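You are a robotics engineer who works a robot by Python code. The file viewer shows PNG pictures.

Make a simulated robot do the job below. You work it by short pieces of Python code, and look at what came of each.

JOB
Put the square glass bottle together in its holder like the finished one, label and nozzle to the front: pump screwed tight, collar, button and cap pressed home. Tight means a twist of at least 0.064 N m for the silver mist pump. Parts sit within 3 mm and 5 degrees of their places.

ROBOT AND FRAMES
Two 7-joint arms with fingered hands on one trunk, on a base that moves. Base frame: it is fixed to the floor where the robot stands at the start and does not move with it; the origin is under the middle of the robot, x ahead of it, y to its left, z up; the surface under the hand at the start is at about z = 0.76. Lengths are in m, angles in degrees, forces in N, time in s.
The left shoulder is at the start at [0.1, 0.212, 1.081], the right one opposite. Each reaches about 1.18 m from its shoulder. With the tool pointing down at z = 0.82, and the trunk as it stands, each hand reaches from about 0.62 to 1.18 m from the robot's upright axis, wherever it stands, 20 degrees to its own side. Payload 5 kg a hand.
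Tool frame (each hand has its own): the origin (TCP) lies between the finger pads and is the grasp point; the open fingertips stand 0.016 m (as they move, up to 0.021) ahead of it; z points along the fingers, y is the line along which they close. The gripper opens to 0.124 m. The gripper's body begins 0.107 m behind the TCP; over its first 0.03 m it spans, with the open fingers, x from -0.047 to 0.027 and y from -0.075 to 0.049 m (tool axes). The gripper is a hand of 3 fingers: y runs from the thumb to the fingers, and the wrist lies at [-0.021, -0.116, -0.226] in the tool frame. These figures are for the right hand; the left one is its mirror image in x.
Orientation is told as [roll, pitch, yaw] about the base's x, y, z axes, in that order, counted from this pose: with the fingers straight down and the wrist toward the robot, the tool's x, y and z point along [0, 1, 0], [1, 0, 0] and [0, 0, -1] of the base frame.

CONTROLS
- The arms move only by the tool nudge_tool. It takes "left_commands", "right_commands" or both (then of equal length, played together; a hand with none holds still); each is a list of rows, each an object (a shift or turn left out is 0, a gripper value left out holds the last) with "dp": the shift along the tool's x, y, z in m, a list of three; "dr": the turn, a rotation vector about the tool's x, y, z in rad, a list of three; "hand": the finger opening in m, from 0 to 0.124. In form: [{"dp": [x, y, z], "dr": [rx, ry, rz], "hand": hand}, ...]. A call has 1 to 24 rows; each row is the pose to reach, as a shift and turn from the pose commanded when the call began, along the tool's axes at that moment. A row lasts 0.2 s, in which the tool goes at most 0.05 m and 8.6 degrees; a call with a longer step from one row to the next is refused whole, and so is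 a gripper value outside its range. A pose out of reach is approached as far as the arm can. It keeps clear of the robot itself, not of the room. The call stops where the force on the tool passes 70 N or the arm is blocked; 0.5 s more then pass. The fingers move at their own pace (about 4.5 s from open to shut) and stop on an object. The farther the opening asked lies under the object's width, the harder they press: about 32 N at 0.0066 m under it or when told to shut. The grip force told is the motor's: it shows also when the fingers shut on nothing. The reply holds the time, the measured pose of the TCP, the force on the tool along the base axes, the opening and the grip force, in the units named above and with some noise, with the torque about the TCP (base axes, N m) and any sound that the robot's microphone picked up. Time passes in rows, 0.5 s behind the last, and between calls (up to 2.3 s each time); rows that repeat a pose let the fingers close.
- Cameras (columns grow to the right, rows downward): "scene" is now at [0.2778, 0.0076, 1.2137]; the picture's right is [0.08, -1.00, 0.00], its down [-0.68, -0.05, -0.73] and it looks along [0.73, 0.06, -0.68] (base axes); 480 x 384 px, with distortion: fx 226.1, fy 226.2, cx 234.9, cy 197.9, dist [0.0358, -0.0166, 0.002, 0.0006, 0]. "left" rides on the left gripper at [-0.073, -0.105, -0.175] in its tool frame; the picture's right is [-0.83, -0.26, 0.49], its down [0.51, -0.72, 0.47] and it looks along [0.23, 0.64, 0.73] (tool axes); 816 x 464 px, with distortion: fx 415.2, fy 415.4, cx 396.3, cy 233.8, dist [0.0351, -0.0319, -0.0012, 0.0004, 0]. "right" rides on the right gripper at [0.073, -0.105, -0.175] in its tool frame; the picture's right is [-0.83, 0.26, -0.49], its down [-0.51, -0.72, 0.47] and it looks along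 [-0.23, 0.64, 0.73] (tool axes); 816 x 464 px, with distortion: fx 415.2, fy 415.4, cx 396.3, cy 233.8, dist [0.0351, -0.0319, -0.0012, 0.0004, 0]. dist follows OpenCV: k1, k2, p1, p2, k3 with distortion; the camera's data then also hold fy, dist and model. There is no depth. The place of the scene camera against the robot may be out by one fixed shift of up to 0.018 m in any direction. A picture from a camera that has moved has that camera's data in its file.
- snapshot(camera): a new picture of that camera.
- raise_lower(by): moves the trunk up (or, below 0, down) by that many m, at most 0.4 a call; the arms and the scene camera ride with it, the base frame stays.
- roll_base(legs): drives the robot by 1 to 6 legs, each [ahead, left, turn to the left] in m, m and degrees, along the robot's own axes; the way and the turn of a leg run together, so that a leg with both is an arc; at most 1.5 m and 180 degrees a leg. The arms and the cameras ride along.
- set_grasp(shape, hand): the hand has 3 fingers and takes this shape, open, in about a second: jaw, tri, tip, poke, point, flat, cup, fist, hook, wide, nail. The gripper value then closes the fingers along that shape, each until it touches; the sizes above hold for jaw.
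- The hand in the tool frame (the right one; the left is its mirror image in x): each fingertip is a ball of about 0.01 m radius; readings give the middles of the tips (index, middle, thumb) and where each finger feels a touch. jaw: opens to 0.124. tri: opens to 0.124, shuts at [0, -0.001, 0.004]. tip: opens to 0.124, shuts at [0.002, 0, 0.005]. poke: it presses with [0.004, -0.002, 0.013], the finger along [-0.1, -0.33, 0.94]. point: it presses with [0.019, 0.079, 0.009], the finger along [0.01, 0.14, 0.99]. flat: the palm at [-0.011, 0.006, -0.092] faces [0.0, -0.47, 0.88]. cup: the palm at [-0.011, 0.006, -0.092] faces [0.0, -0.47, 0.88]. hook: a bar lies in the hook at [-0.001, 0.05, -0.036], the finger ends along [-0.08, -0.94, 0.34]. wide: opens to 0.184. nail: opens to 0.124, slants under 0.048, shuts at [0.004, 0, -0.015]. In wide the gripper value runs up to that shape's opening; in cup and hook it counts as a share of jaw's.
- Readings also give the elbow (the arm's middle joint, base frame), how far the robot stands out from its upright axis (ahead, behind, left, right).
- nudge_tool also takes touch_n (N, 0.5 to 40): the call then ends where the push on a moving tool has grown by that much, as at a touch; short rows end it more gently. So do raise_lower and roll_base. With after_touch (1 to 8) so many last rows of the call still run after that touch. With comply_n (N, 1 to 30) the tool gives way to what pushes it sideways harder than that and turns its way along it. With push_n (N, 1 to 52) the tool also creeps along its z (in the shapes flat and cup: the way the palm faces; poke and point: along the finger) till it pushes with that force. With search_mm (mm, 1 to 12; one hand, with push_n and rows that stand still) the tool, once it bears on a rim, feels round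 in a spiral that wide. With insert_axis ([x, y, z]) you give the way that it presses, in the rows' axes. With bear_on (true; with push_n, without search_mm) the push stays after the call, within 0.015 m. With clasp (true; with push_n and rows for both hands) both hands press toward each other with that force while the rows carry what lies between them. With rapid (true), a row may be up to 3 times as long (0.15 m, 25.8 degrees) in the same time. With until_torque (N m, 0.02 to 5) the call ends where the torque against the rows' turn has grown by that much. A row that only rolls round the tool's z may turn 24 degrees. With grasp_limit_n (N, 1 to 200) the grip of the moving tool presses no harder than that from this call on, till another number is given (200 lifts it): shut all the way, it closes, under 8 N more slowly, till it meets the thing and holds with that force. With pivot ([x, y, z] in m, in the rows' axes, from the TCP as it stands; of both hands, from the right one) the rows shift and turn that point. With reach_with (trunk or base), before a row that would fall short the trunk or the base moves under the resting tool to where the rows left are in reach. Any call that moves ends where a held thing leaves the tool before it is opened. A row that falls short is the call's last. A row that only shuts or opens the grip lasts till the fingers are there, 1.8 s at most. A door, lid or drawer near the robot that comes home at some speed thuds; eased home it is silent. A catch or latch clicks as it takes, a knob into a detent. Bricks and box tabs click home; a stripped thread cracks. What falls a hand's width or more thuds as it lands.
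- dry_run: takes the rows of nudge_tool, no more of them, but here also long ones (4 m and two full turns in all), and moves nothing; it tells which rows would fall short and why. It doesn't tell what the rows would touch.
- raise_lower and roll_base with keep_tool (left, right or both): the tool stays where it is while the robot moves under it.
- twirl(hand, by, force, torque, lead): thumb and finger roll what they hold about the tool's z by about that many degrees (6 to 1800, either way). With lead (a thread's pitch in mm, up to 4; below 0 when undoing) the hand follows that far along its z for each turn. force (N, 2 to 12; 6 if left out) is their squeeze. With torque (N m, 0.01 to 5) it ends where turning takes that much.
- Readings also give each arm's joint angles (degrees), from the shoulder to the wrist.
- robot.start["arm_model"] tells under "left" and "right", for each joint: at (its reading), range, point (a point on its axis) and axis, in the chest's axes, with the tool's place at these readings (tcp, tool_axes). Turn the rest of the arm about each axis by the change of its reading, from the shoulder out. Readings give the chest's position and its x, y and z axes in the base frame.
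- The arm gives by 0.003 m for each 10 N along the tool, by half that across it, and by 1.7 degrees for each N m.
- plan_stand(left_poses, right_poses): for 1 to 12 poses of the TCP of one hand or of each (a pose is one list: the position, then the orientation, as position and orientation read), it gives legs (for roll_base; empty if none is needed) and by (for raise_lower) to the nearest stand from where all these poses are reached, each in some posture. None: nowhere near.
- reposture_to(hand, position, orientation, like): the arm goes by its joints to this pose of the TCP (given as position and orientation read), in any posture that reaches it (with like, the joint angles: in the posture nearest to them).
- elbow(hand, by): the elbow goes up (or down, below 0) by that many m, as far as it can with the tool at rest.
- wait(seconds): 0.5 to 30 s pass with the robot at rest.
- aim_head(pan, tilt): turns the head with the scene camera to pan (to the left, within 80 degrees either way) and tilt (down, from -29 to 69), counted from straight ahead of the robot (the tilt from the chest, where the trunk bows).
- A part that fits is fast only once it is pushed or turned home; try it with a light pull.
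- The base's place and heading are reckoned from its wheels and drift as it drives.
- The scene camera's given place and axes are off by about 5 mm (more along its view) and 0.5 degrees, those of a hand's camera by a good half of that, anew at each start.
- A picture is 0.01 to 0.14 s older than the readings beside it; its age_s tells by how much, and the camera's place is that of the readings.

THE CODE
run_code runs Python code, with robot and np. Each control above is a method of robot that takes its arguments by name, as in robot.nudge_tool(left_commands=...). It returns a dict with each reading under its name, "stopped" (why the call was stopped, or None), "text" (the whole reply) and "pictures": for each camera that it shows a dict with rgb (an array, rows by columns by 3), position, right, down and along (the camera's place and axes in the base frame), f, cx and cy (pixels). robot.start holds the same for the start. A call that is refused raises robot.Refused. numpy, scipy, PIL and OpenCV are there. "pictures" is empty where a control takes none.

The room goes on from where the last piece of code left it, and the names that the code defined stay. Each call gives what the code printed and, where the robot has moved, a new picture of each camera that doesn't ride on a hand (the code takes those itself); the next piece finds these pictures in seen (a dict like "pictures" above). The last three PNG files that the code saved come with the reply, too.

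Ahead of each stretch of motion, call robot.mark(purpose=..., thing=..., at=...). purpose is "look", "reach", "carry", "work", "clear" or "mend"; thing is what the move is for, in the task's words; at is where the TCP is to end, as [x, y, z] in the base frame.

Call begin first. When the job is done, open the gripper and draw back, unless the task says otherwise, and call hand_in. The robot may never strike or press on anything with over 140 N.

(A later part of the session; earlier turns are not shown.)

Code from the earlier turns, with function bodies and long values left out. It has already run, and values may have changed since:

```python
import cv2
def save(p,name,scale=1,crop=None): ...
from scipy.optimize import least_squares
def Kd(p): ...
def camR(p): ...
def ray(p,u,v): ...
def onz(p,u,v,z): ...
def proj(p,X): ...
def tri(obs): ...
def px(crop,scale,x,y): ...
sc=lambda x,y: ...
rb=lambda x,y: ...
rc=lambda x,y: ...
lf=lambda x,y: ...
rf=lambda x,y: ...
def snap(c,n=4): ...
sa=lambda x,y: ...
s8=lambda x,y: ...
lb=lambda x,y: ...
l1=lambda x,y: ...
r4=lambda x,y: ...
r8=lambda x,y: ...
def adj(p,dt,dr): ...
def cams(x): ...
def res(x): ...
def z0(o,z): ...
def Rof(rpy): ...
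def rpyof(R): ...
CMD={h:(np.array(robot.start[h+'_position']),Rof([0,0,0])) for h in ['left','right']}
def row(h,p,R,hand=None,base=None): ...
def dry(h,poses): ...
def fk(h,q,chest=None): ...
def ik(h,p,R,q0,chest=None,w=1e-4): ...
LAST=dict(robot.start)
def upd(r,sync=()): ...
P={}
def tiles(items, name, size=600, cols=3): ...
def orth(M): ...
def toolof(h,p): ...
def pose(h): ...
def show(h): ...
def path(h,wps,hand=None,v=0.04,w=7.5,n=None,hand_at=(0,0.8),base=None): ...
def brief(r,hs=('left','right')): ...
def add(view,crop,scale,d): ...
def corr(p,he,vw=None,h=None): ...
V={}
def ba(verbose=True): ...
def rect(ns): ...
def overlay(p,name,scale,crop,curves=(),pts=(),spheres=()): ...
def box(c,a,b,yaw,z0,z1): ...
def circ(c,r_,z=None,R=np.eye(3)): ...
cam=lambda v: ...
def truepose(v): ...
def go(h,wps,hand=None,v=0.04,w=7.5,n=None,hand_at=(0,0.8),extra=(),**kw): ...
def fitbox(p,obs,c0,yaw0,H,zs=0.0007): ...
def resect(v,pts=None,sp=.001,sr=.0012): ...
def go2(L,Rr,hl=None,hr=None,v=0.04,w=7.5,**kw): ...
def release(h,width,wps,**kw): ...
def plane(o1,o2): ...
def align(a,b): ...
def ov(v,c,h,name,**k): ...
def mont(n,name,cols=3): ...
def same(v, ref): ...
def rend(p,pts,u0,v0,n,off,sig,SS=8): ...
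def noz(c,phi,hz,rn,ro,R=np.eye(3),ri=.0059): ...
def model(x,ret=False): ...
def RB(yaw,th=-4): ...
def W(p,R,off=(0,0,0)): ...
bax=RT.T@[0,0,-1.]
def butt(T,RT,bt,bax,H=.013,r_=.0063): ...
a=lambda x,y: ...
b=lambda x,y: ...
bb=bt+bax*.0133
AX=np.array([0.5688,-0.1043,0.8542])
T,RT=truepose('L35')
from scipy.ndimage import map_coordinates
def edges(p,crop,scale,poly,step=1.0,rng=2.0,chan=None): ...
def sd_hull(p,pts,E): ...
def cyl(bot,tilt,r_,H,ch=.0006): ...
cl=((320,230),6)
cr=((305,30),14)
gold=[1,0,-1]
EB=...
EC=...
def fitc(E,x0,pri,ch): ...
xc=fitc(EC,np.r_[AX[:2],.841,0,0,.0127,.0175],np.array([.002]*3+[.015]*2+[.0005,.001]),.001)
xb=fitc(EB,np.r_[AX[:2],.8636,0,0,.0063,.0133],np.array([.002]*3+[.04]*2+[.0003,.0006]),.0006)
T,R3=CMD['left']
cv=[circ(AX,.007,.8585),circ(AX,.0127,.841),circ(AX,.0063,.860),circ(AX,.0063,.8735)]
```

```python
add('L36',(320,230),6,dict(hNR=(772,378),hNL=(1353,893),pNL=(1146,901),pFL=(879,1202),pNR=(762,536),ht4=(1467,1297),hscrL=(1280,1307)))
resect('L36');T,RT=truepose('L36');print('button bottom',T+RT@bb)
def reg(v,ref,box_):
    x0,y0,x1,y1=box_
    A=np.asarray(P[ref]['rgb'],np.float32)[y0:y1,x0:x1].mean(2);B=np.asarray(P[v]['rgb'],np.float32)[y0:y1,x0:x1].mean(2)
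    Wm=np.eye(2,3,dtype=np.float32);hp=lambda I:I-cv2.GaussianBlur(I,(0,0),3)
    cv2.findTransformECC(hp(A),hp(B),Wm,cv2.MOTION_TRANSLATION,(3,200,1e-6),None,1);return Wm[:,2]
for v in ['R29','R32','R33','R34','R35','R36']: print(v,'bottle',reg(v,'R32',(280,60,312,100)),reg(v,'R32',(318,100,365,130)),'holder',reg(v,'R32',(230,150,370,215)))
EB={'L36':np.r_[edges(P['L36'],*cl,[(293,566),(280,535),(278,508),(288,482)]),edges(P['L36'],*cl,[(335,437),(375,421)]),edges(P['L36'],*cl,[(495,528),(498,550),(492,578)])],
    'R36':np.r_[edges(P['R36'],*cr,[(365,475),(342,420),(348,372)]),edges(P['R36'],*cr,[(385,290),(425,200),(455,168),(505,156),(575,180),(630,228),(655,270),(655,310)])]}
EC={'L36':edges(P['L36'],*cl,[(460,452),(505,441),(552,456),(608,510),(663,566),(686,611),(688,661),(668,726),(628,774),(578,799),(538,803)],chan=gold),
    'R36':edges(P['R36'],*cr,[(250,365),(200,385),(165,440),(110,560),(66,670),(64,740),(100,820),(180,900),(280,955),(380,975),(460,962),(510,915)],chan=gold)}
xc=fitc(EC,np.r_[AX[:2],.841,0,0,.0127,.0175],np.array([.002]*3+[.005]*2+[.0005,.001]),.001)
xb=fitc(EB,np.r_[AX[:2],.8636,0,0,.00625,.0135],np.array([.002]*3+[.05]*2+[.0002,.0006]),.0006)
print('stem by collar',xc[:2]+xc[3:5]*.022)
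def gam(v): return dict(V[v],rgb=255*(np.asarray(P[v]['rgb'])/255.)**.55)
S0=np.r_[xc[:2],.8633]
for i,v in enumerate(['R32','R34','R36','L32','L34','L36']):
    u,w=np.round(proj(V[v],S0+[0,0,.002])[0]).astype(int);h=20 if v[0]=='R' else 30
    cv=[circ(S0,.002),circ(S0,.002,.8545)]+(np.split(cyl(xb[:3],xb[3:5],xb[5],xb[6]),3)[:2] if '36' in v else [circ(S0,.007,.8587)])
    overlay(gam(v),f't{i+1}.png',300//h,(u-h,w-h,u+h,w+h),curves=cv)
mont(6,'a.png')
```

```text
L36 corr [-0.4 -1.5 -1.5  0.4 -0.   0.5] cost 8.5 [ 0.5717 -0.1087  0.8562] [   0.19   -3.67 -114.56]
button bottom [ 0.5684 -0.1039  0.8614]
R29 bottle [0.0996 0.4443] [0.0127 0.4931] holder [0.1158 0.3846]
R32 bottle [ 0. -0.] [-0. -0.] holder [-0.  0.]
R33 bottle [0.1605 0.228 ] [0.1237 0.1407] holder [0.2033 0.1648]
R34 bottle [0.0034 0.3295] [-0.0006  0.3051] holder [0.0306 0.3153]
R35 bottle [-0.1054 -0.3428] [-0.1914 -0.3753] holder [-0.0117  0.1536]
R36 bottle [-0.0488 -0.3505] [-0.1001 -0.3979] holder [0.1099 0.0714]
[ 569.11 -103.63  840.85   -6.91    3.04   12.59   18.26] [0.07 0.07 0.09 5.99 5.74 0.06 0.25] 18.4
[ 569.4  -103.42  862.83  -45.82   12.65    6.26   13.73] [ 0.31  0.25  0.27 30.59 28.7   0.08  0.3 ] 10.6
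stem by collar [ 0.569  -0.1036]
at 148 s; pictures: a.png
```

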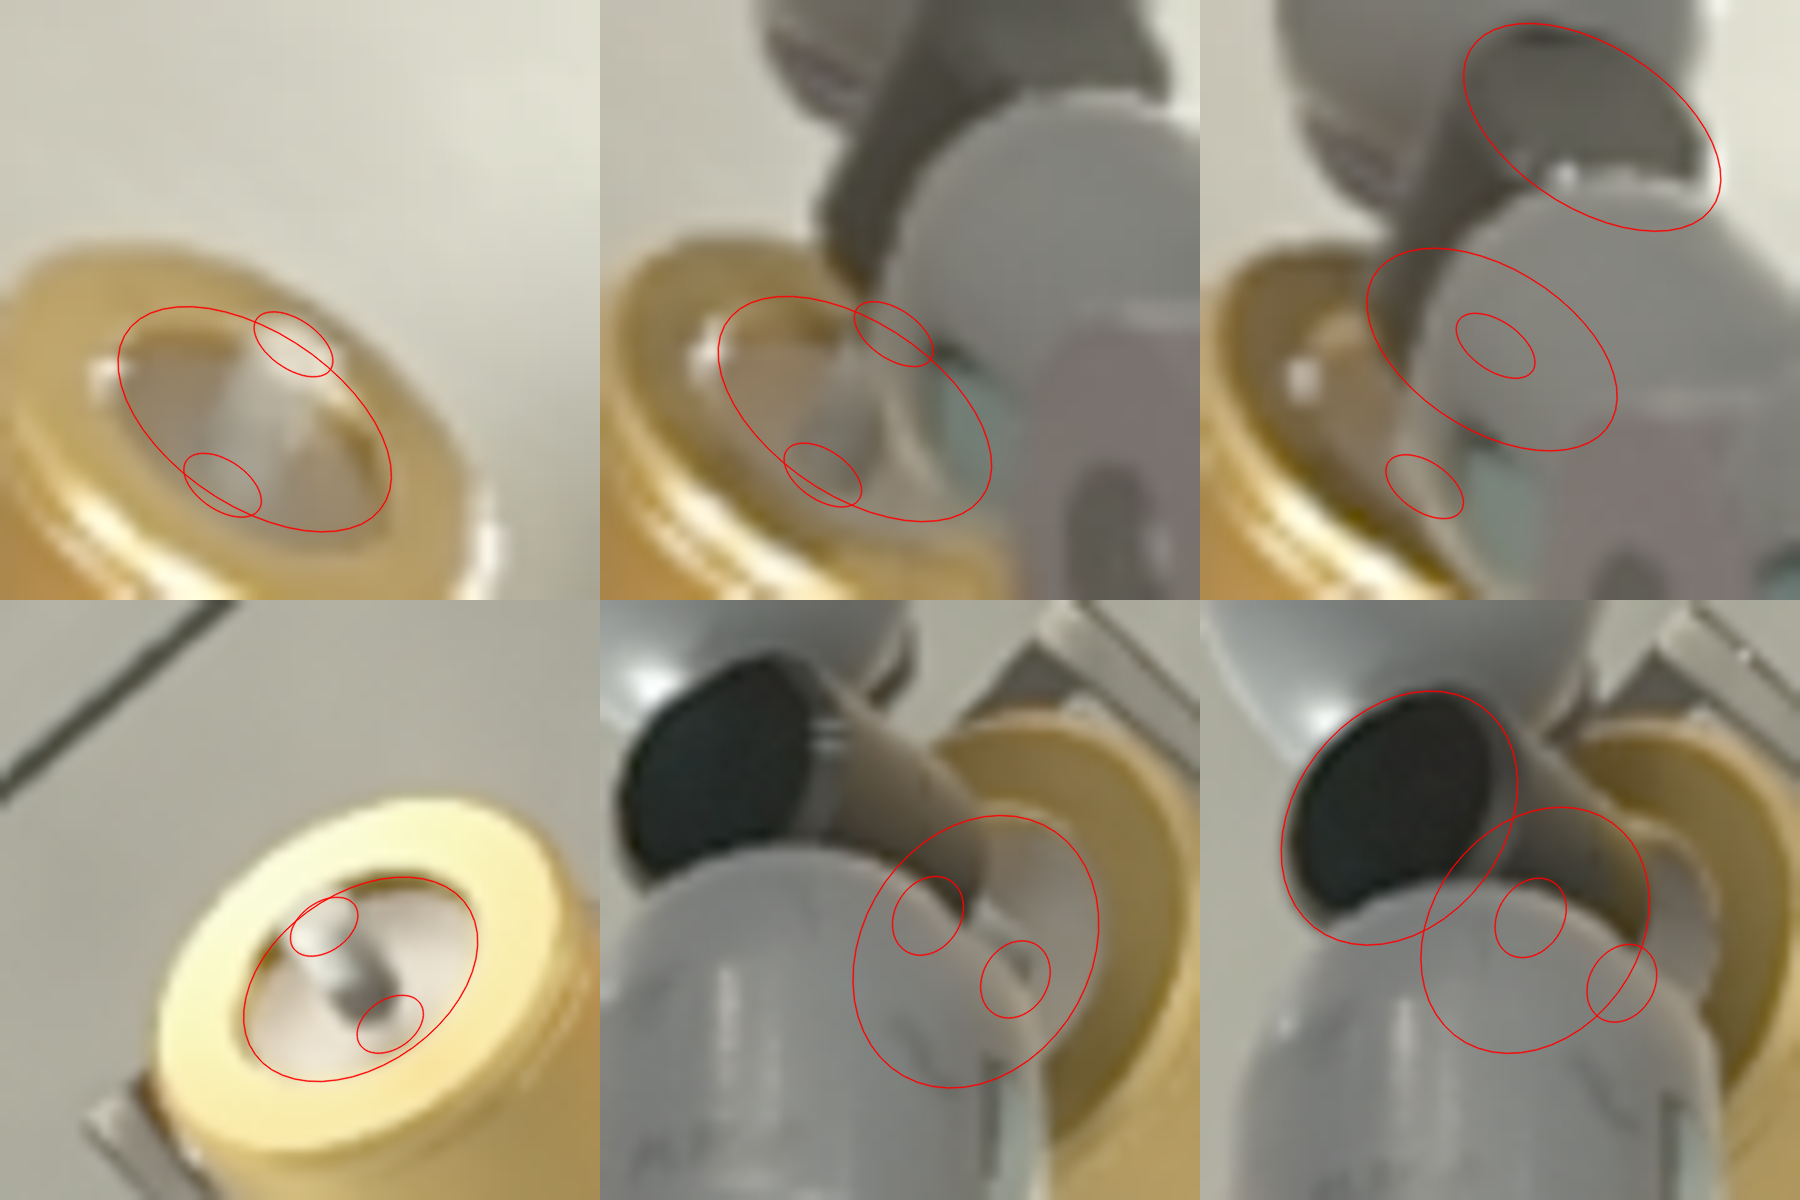

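```python
robot.mark(purpose='work',thing='button',at=[0.571,-0.109,0.854])
dn=RT.T@[0,0,-1.];pv=RT.T@(np.array([0.5688,-0.1038,0.872])-T);print(pv)
rows=[{'dr':list(map(float,dn*np.radians(2.0*i))),'dp':list(map(float,dn*0.0001*i))} for i in range(1,7)];rows+=[rows[-1]]*2
r=robot.nudge_tool(left_commands=rows,pivot=list(map(float,pv)),grasp_limit_n=7);upd(r);brief(r,['left'])
P['L37']=snap('left',6);P['R37']=snap('right',8)
same('R37','R22')
cv=[circ(S0,.007,.8585),circ(S0,.0127,.841),circ(S0,.0063,.860),circ(S0,.0063,.8735)]
save(P['L37'],'a.png',6,(320,230,570,464));overlay(V['R37'],'b.png',14,(305,30,370,105),curves=cv)
```

```text
[-0.0046 -0.0022 -0.0159]
t: 150.1
left_position: [0.5714, -0.1094, 0.8569]
left_orientation: [0.3, -3.5, -126.7]
left_force: [0.5, 0.4, 2.4]
left_mean force: [0.52, 0.63, 2.41]
left_moment: [0.01, 0.0, -0.01]
left_width: 0.008
left_grip_force: 7.5
left_shape: nail
left_fingertips: [[-0.0055, 0.0116, -0.0159], [0.0125, -0.0022, -0.071], [-0.0038, -0.0171, -0.0167]]
left_touch: [[-0.0062, 0.0056, -0.015], -, [-0.0052, -0.0084, -0.0153]]
left_joint angles: [117.3, 20.9, -77.1, 84.1, 117.0, -80.9, -65.7]
left_elbow: [0.4215, 0.3509, 1.0145]
left joints allow a turn about the tool's z of: [110.0, -220.0]
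shift [-0.0194 -0.0808]
at 150 s; pictures: scene, a.png, b.png
```

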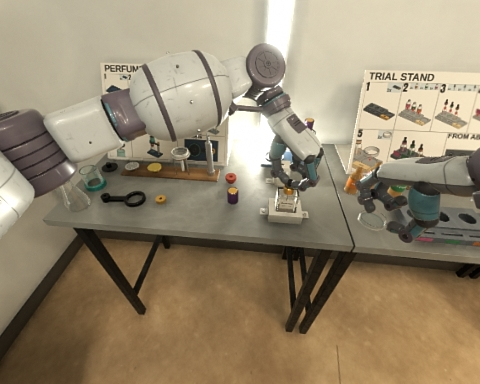

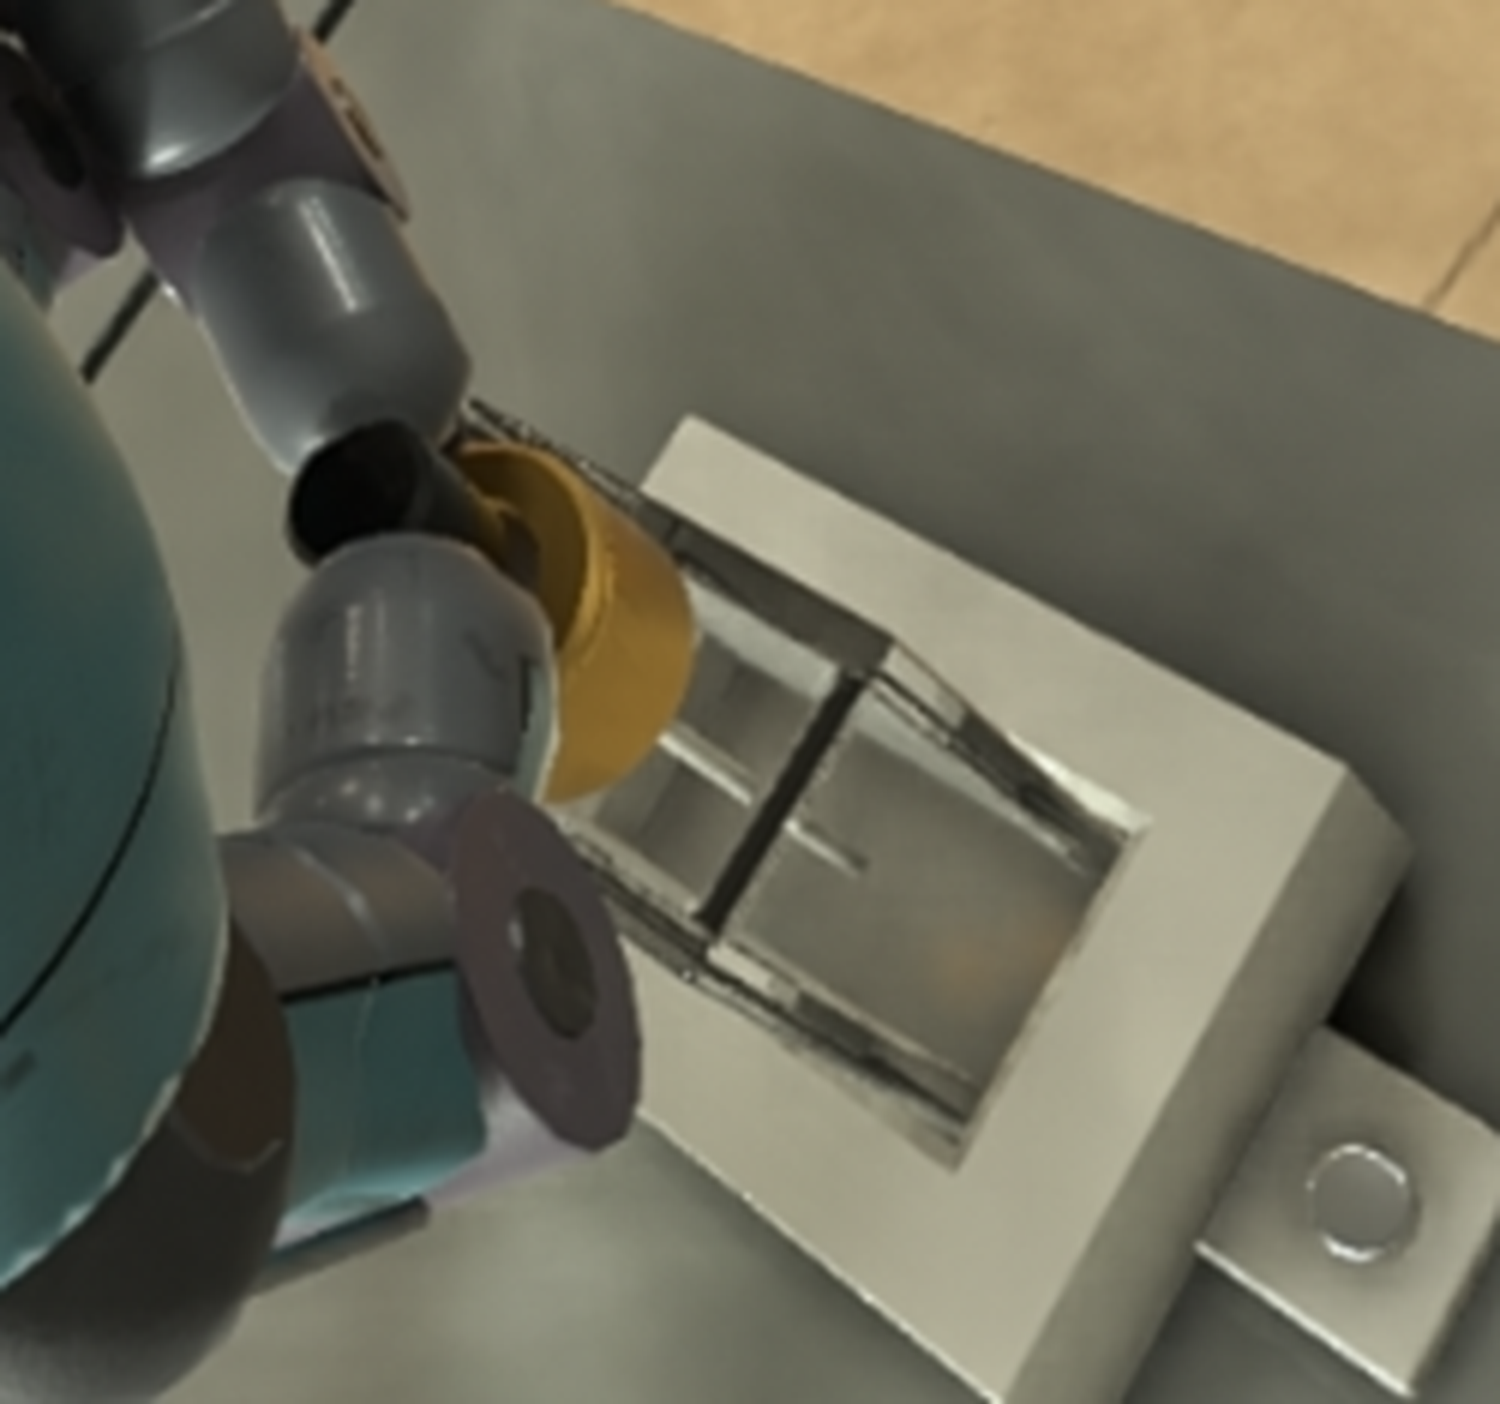

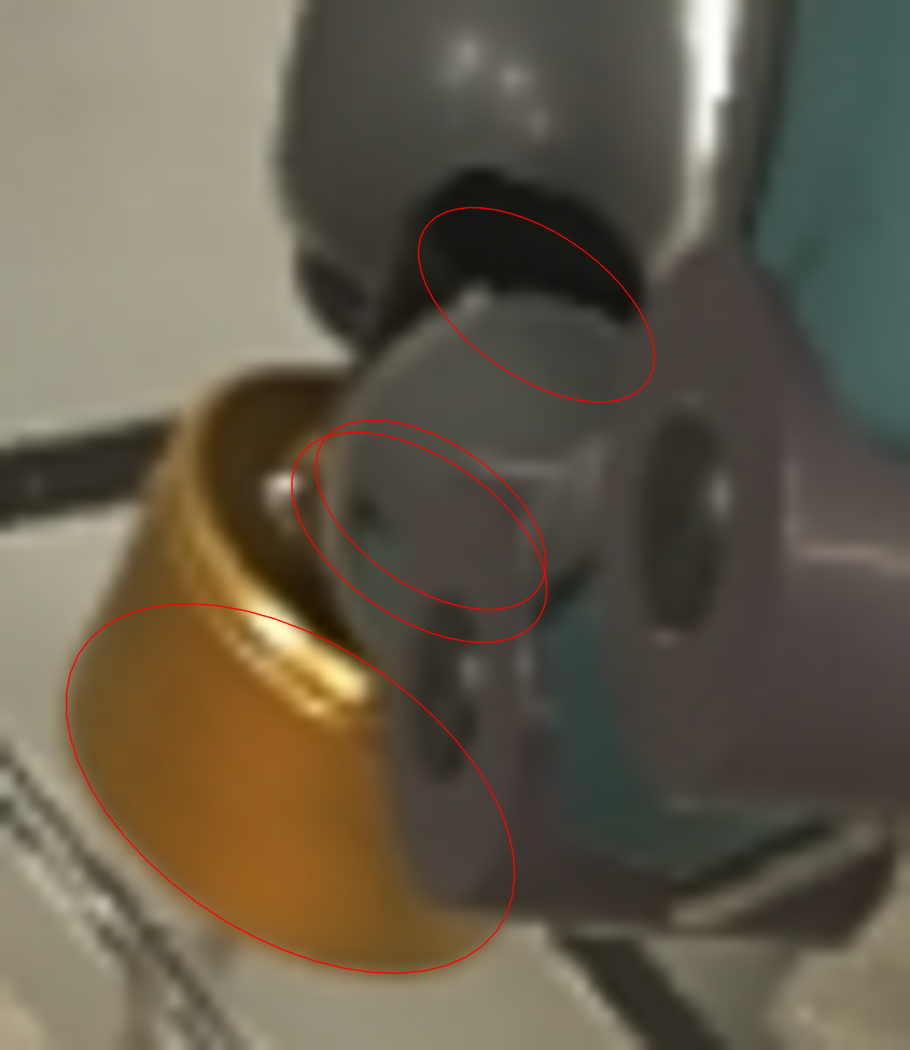

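```python
add('L37',(320,230),6,dict(hNR=(690,410),hNL=(1347,764),pNL=(1155,820),pFL=(957,1176),hscrL=(1359,1198),ht3=(1406,1393)))
resect('L37');T,RT=truepose('L37');print('button bottom nominal',T+RT@bb)
v='R37';print(v,'bottle',reg(v,'R32',(280,60,312,100)),'holder',reg(v,'R32',(230,150,370,215)))
EB={'L37':np.r_[edges(P['L37'],*cl,[(303,560),(290,532),(290,503),(300,478)]),edges(P['L37'],*cl,[(345,433),(385,418)])],
    'R37':edges(P['R37'],*cr,[(380,285),(405,215),(440,180),(490,168),(560,192),(615,238),(642,285)])}
xb=fitc(EB,np.r_[S0[:2],.8625,0,0,.00625,.0137],np.array([.002]*3+[.1]*2+[.0001,.0003]),.0006)
for i,v in enumerate(['R35','R36','R37','L35','L36','L37']):
    u,w=np.round(proj(V[v],S0+[0,0,.005])[0]).astype(int);h=20 if v[0]=='R' else 30
    cv=[circ(S0,.002)]+(np.split(cyl(xb[:3],xb[3:5],xb[5],xb[6]),3)[:2] if '37' in v else [])
    overlay(gam(v),f't{i+1}.png',300//h,(u-h,w-h,u+h,w+h),curves=cv)
mont(6,'a.png')
```

```text
L37 corr [ 0.1  0.9  0.9  0.5 -0.2  0.4] cost 7.5 [ 0.5708 -0.109   0.8573] [   0.45   -3.55 -126.81]
button bottom nominal [ 0.5686 -0.1036  0.8624]
R37 bottle [ 0.0151 -0.1432] holder [0.0415 0.1626]
[ 568.97 -103.97  862.42  -43.34   51.94    6.43   13.7 ] [ 0.53  0.47  0.36 53.13 55.05  0.11  0.3 ] 8.7
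at 150 s; pictures: a.png
```

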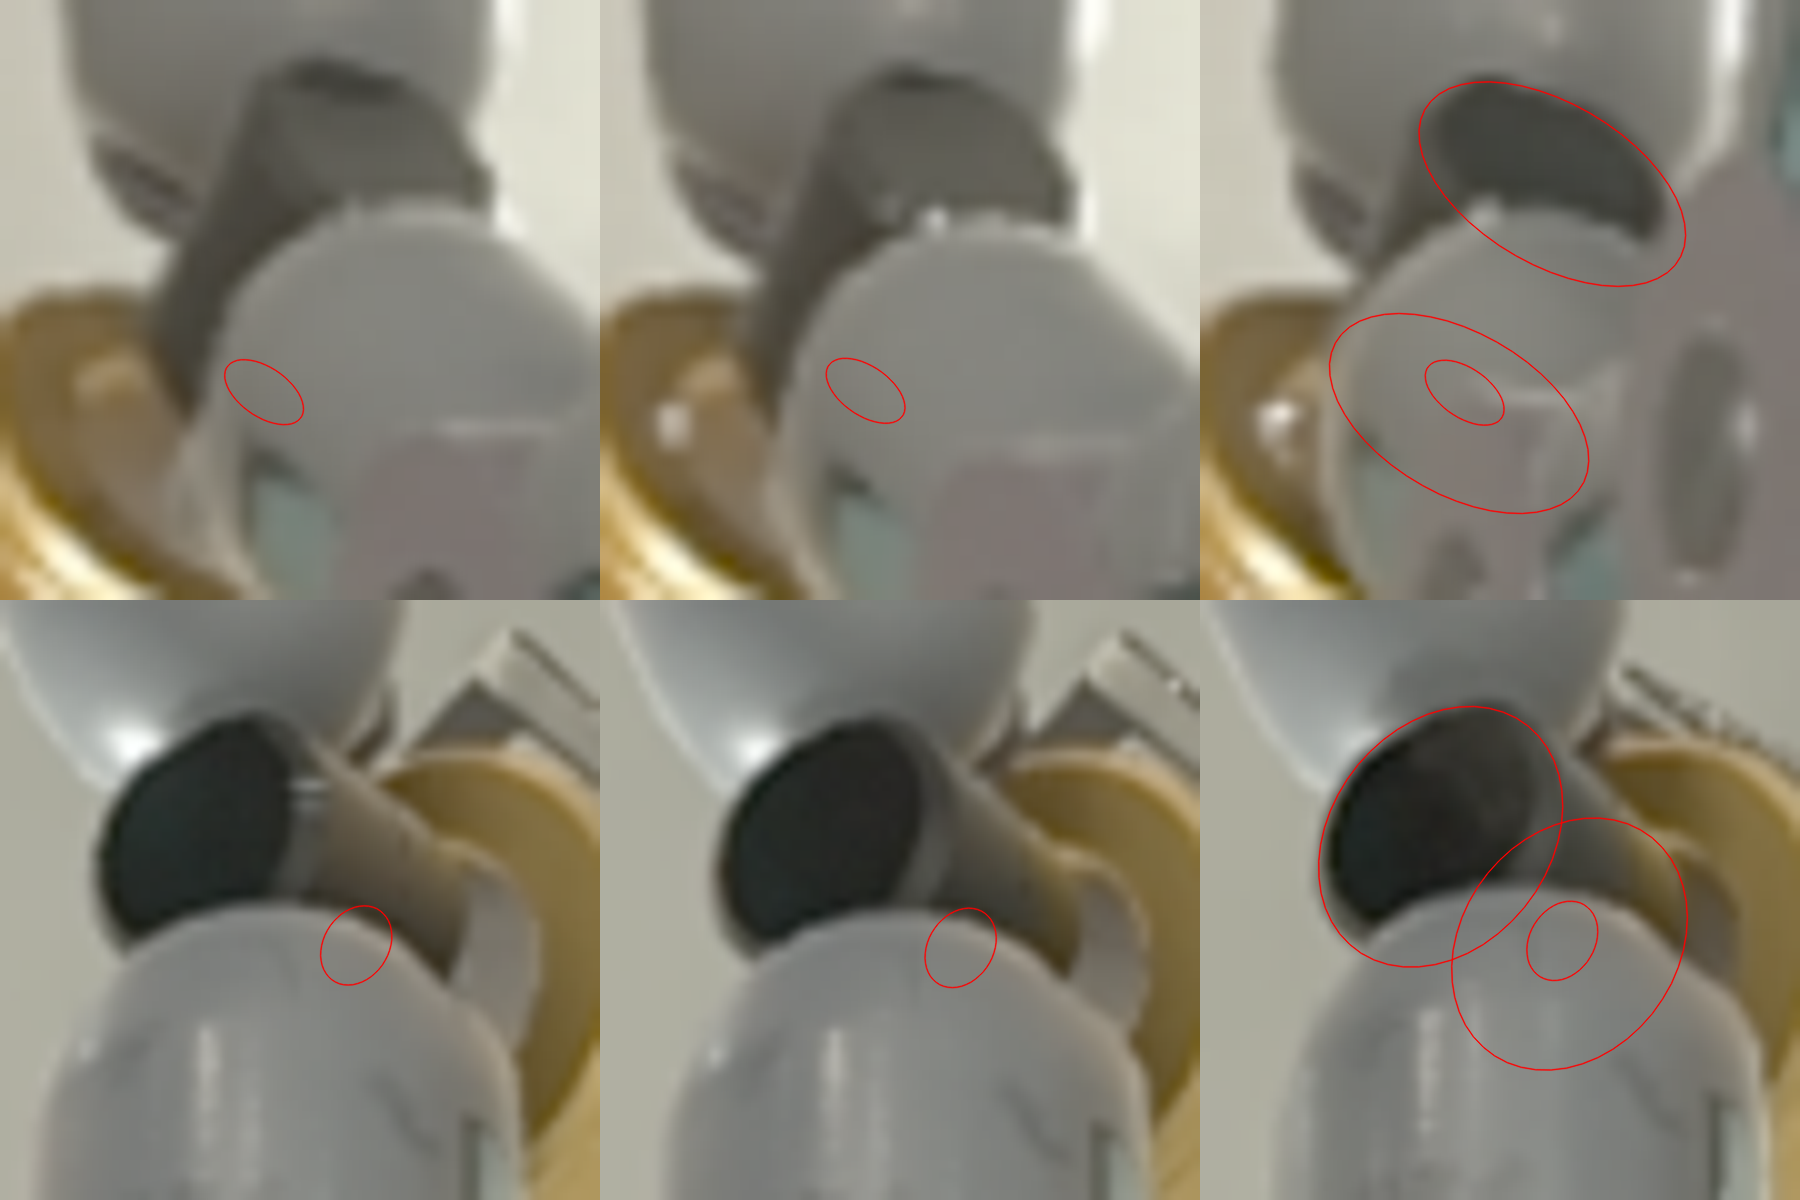

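```python
import inspect
P['L38']=snap('left',6);P['R38']=snap('right',6);P['S38']=snap('scene',4)
save(P['L38'],'a.png',5,(320,230,570,464))
save(P['R38'],'b.png',9,(270,10,400,135))
save(P['S38'],'c.png',2.5)
print(LAST['text'])
```

```text
t: 150.1
left_position: [0.5714, -0.1094, 0.8569]
left_orientation: [0.3, -3.5, -126.7]
left_force: [0.5, 0.4, 2.4]
left_mean force: [0.52, 0.63, 2.41]
left_moment: [0.01, 0.0, -0.01]
left_width: 0.008
left_grip_force: 7.5
left_shape: nail
left_fingertips: [[-0.0055, 0.0116, -0.0159], [0.0125, -0.0022, -0.071], [-0.0038, -0.0171, -0.0167]]
left_touch: [[-0.0062, 0.0056, -0.015], -, [-0.0052, -0.0084, -0.0153]]
left_joint angles: [117.3, 20.9, -77.1, 84.1, 117.0, -80.9, -65.7]
left_elbow: [0.4215, 0.3509, 1.0145]
right_position: [0.4584, -0.2617, 0.8719]
right_orientation: [-0.2, 0.2, 24.5]
right_force: [-0.8, 0.3, 0.2]
right_mean force: [-0.4, 0.22, -0.22]
right_moment: [0.01, -0.01, -0.01]
right_width: 0.0333
right_grip_force: 0.0
right_shape: nail
right_fingertips: [[0.0035, 0.0256, -0.0151], [-0.0135, -0.0049, -0.057], [0.0032, -0.0271, -0.0159]]
right_joint angles: [83.8, 75.6, -40.6, 136.5, -111.0, 70.9, -146.9]
right_elbow: [0.0936, -0.6677, 1.0061]
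left joints allow a turn about the tool's z of: [110.0, -220.0]
trunk travel left (down, up): [-0.269, 0.295]
robot x, y, heading: [-0.1356, -0.0004, -0.1]
stands out: [0.862, 0.298, 0.436, 0.758]
chest position: [-0.0465, -0.0009, 1.0926]
chest axes: [[0.8044, 0.0018, -0.5941], [-0.0023, 1.0, 0.0], [0.5941, 0.0013, 0.8044]]
head pan, tilt: [4.4, 42.9]
at 150 s; pictures: a.png, b.png, c.png
```

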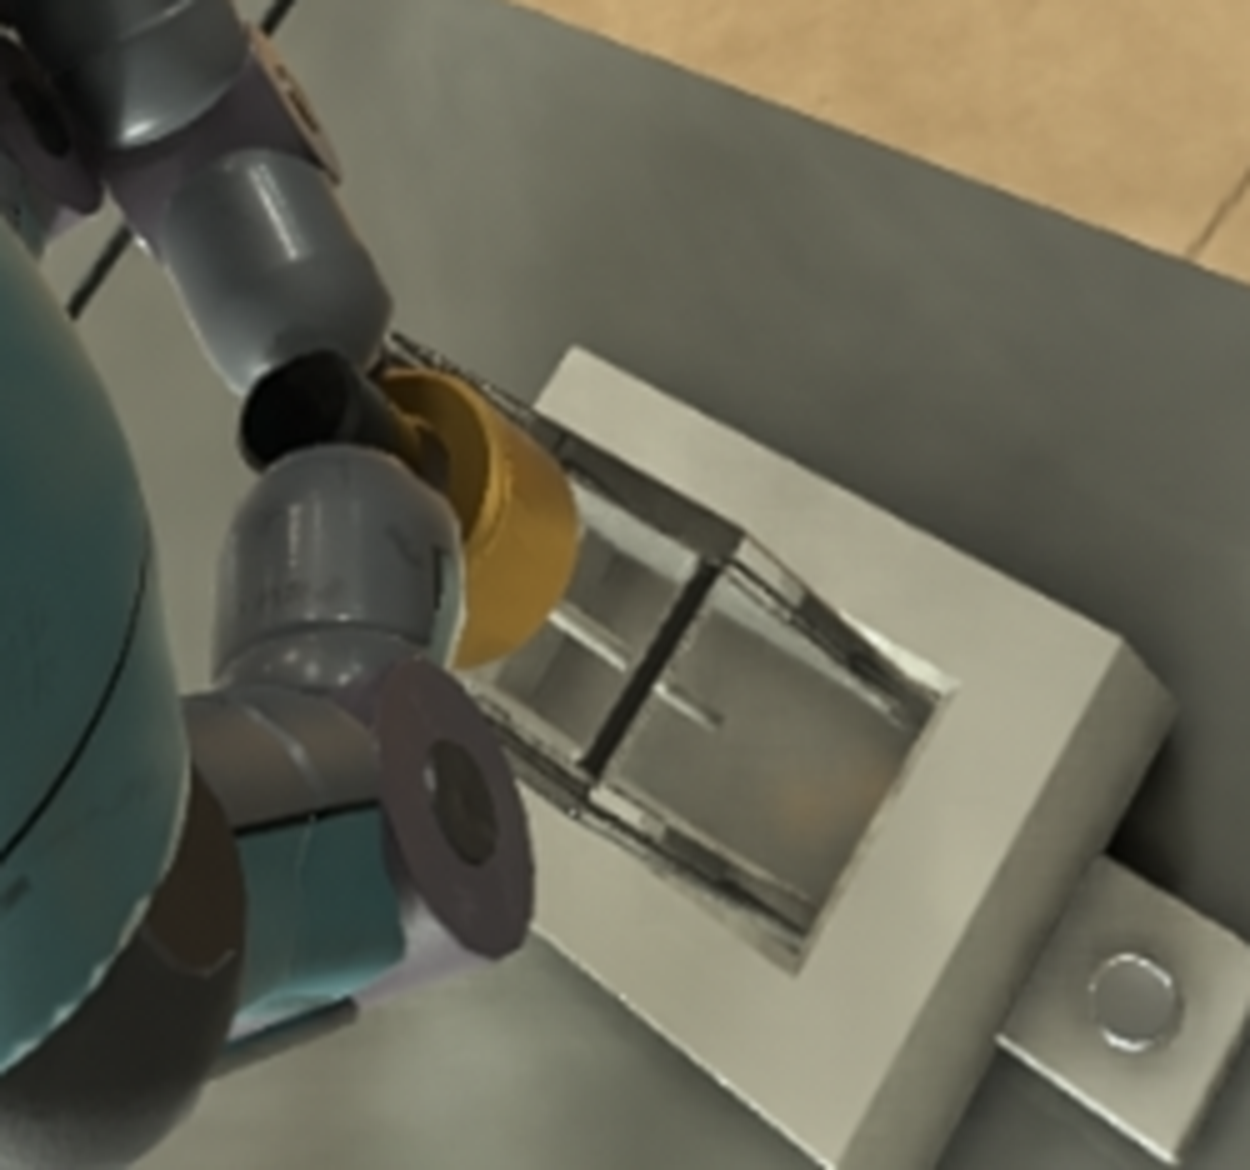

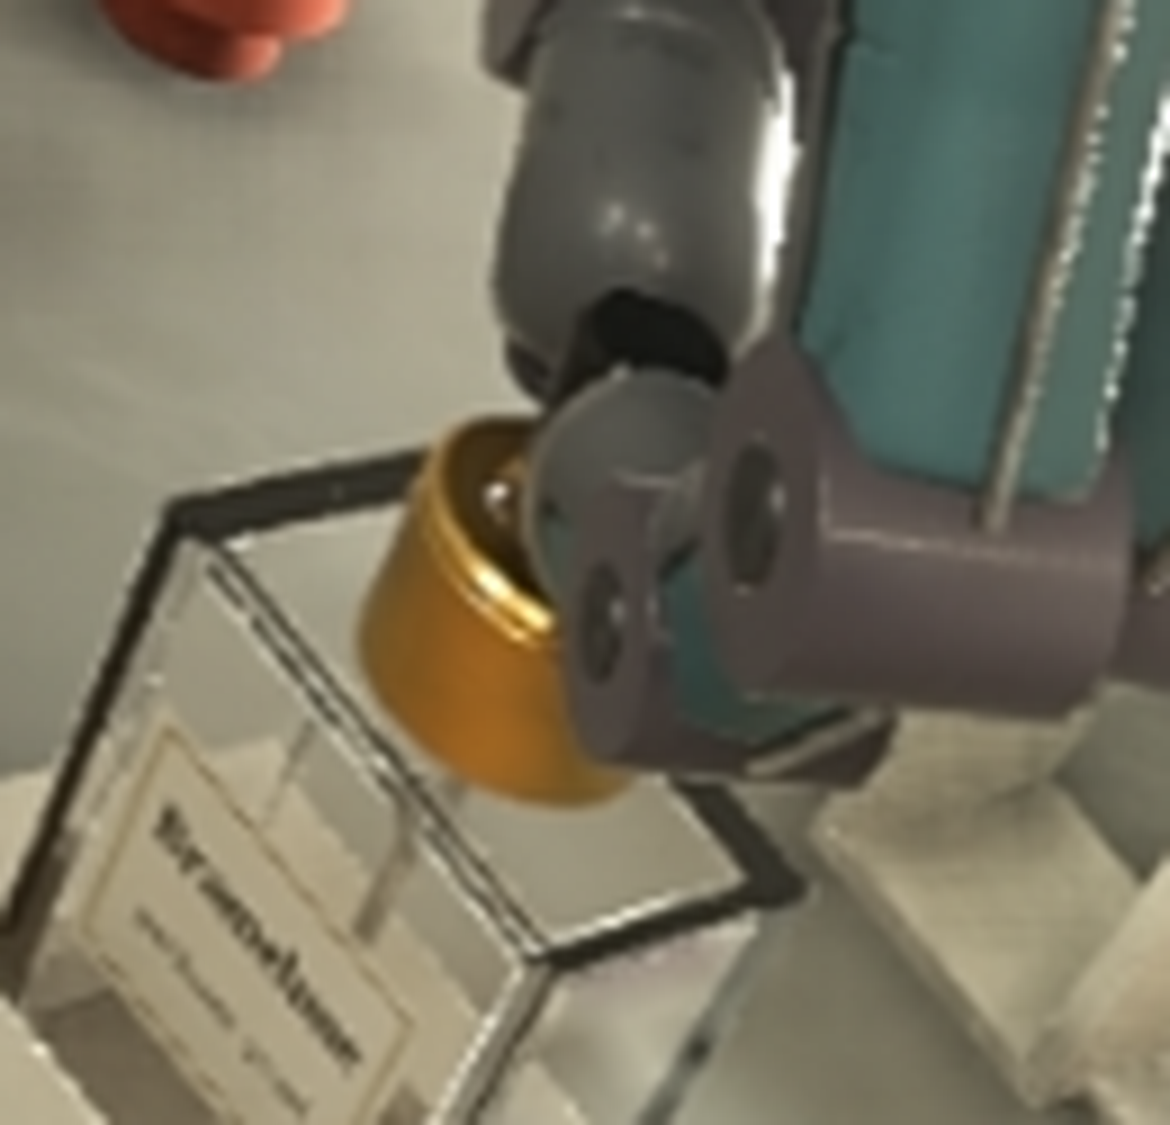

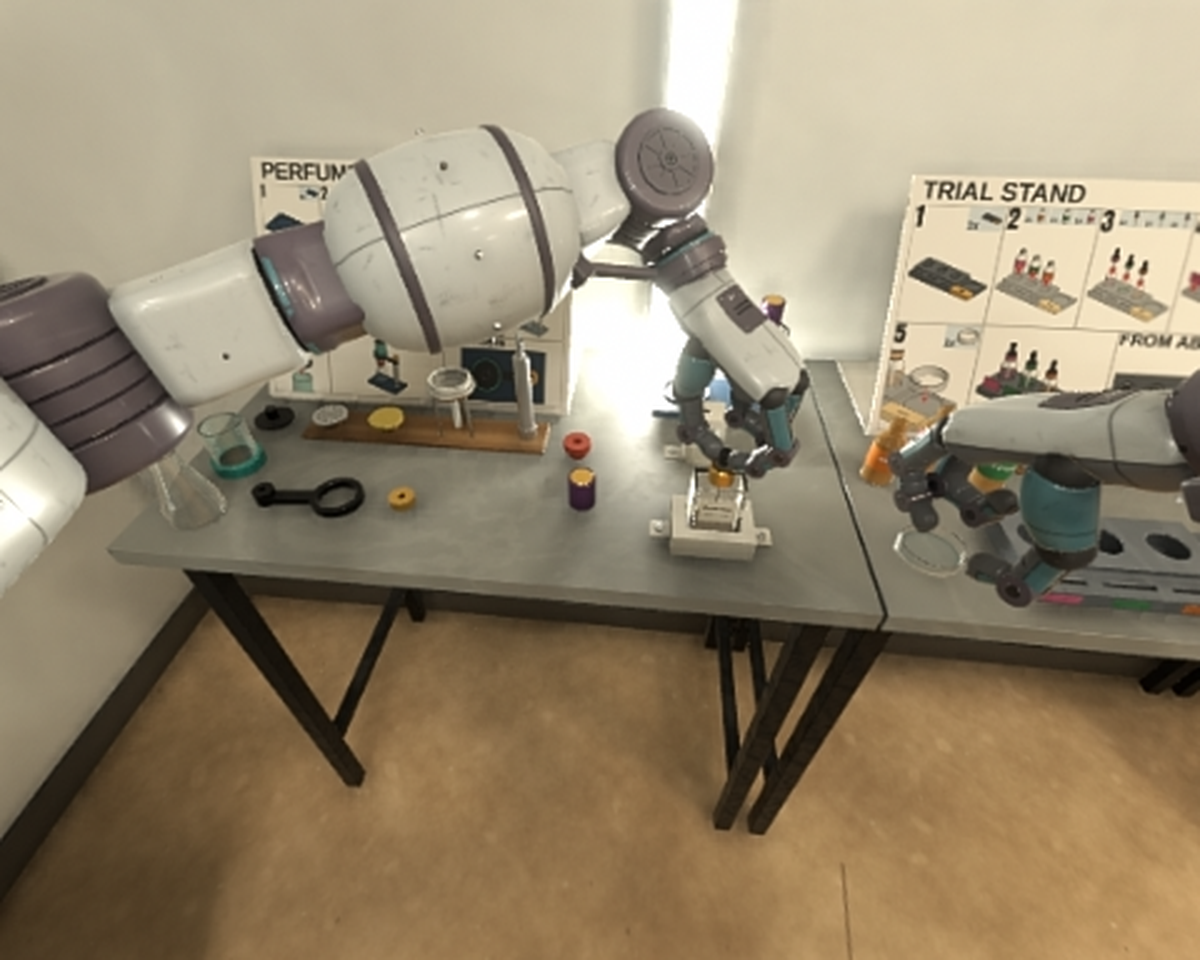

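```python
T37,R37=truepose('L37')
def wrows(ds,R):
    return [{'dp':[float(v) for v in R.T@np.array(d)]} for d in ds]
lat=0.0006*np.array([np.cos(np.radians(-37)),np.sin(np.radians(-37)),0])
robot.mark(purpose='work',thing='button',at=[float(v) for v in T37+lat+[0,0,-0.002]])
rows=wrows([lat,lat+[0,0,-.0007],lat+[0,0,-.0014],lat+[0,0,-.002],lat+[0,0,-.002],lat+[0,0,-.002]],R37)
r=robot.nudge_tool(left_commands=rows);upd(r);brief(r,['left'])
P['L39']=snap('left',6);P['R39']=snap('right',6)
save(P['L39'],'a.png',5,(320,230,570,464))
save(P['R39'],'b.png',9,(270,10,400,135))
```

```text
t: 151.4
left_position: [0.5713, -0.1098, 0.8561]
left_orientation: [0.3, -3.5, -126.7]
left_force: [0.7, 1.1, 6.0]
left_mean force: [0.87, 1.38, 5.32]
left_moment: [0.01, 0.01, 0.0]
left_width: 0.0083
left_grip_force: 7.4
left_shape: nail
left_fingertips: [[-0.0055, 0.0116, -0.0159], [0.0125, -0.0022, -0.071], [-0.0032, -0.0158, -0.0173]]
left_touch: [[-0.0053, 0.0046, -0.015], -, [-0.0036, -0.0078, -0.0149]]
left_joint angles: [117.2, 20.8, -77.1, 84.1, 116.9, -80.8, -65.7]
left_elbow: [0.4215, 0.3509, 1.0145]
left joints allow a turn about the tool's z of: [110.0, -220.0]
at 151 s; pictures: scene, a.png, b.png
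```

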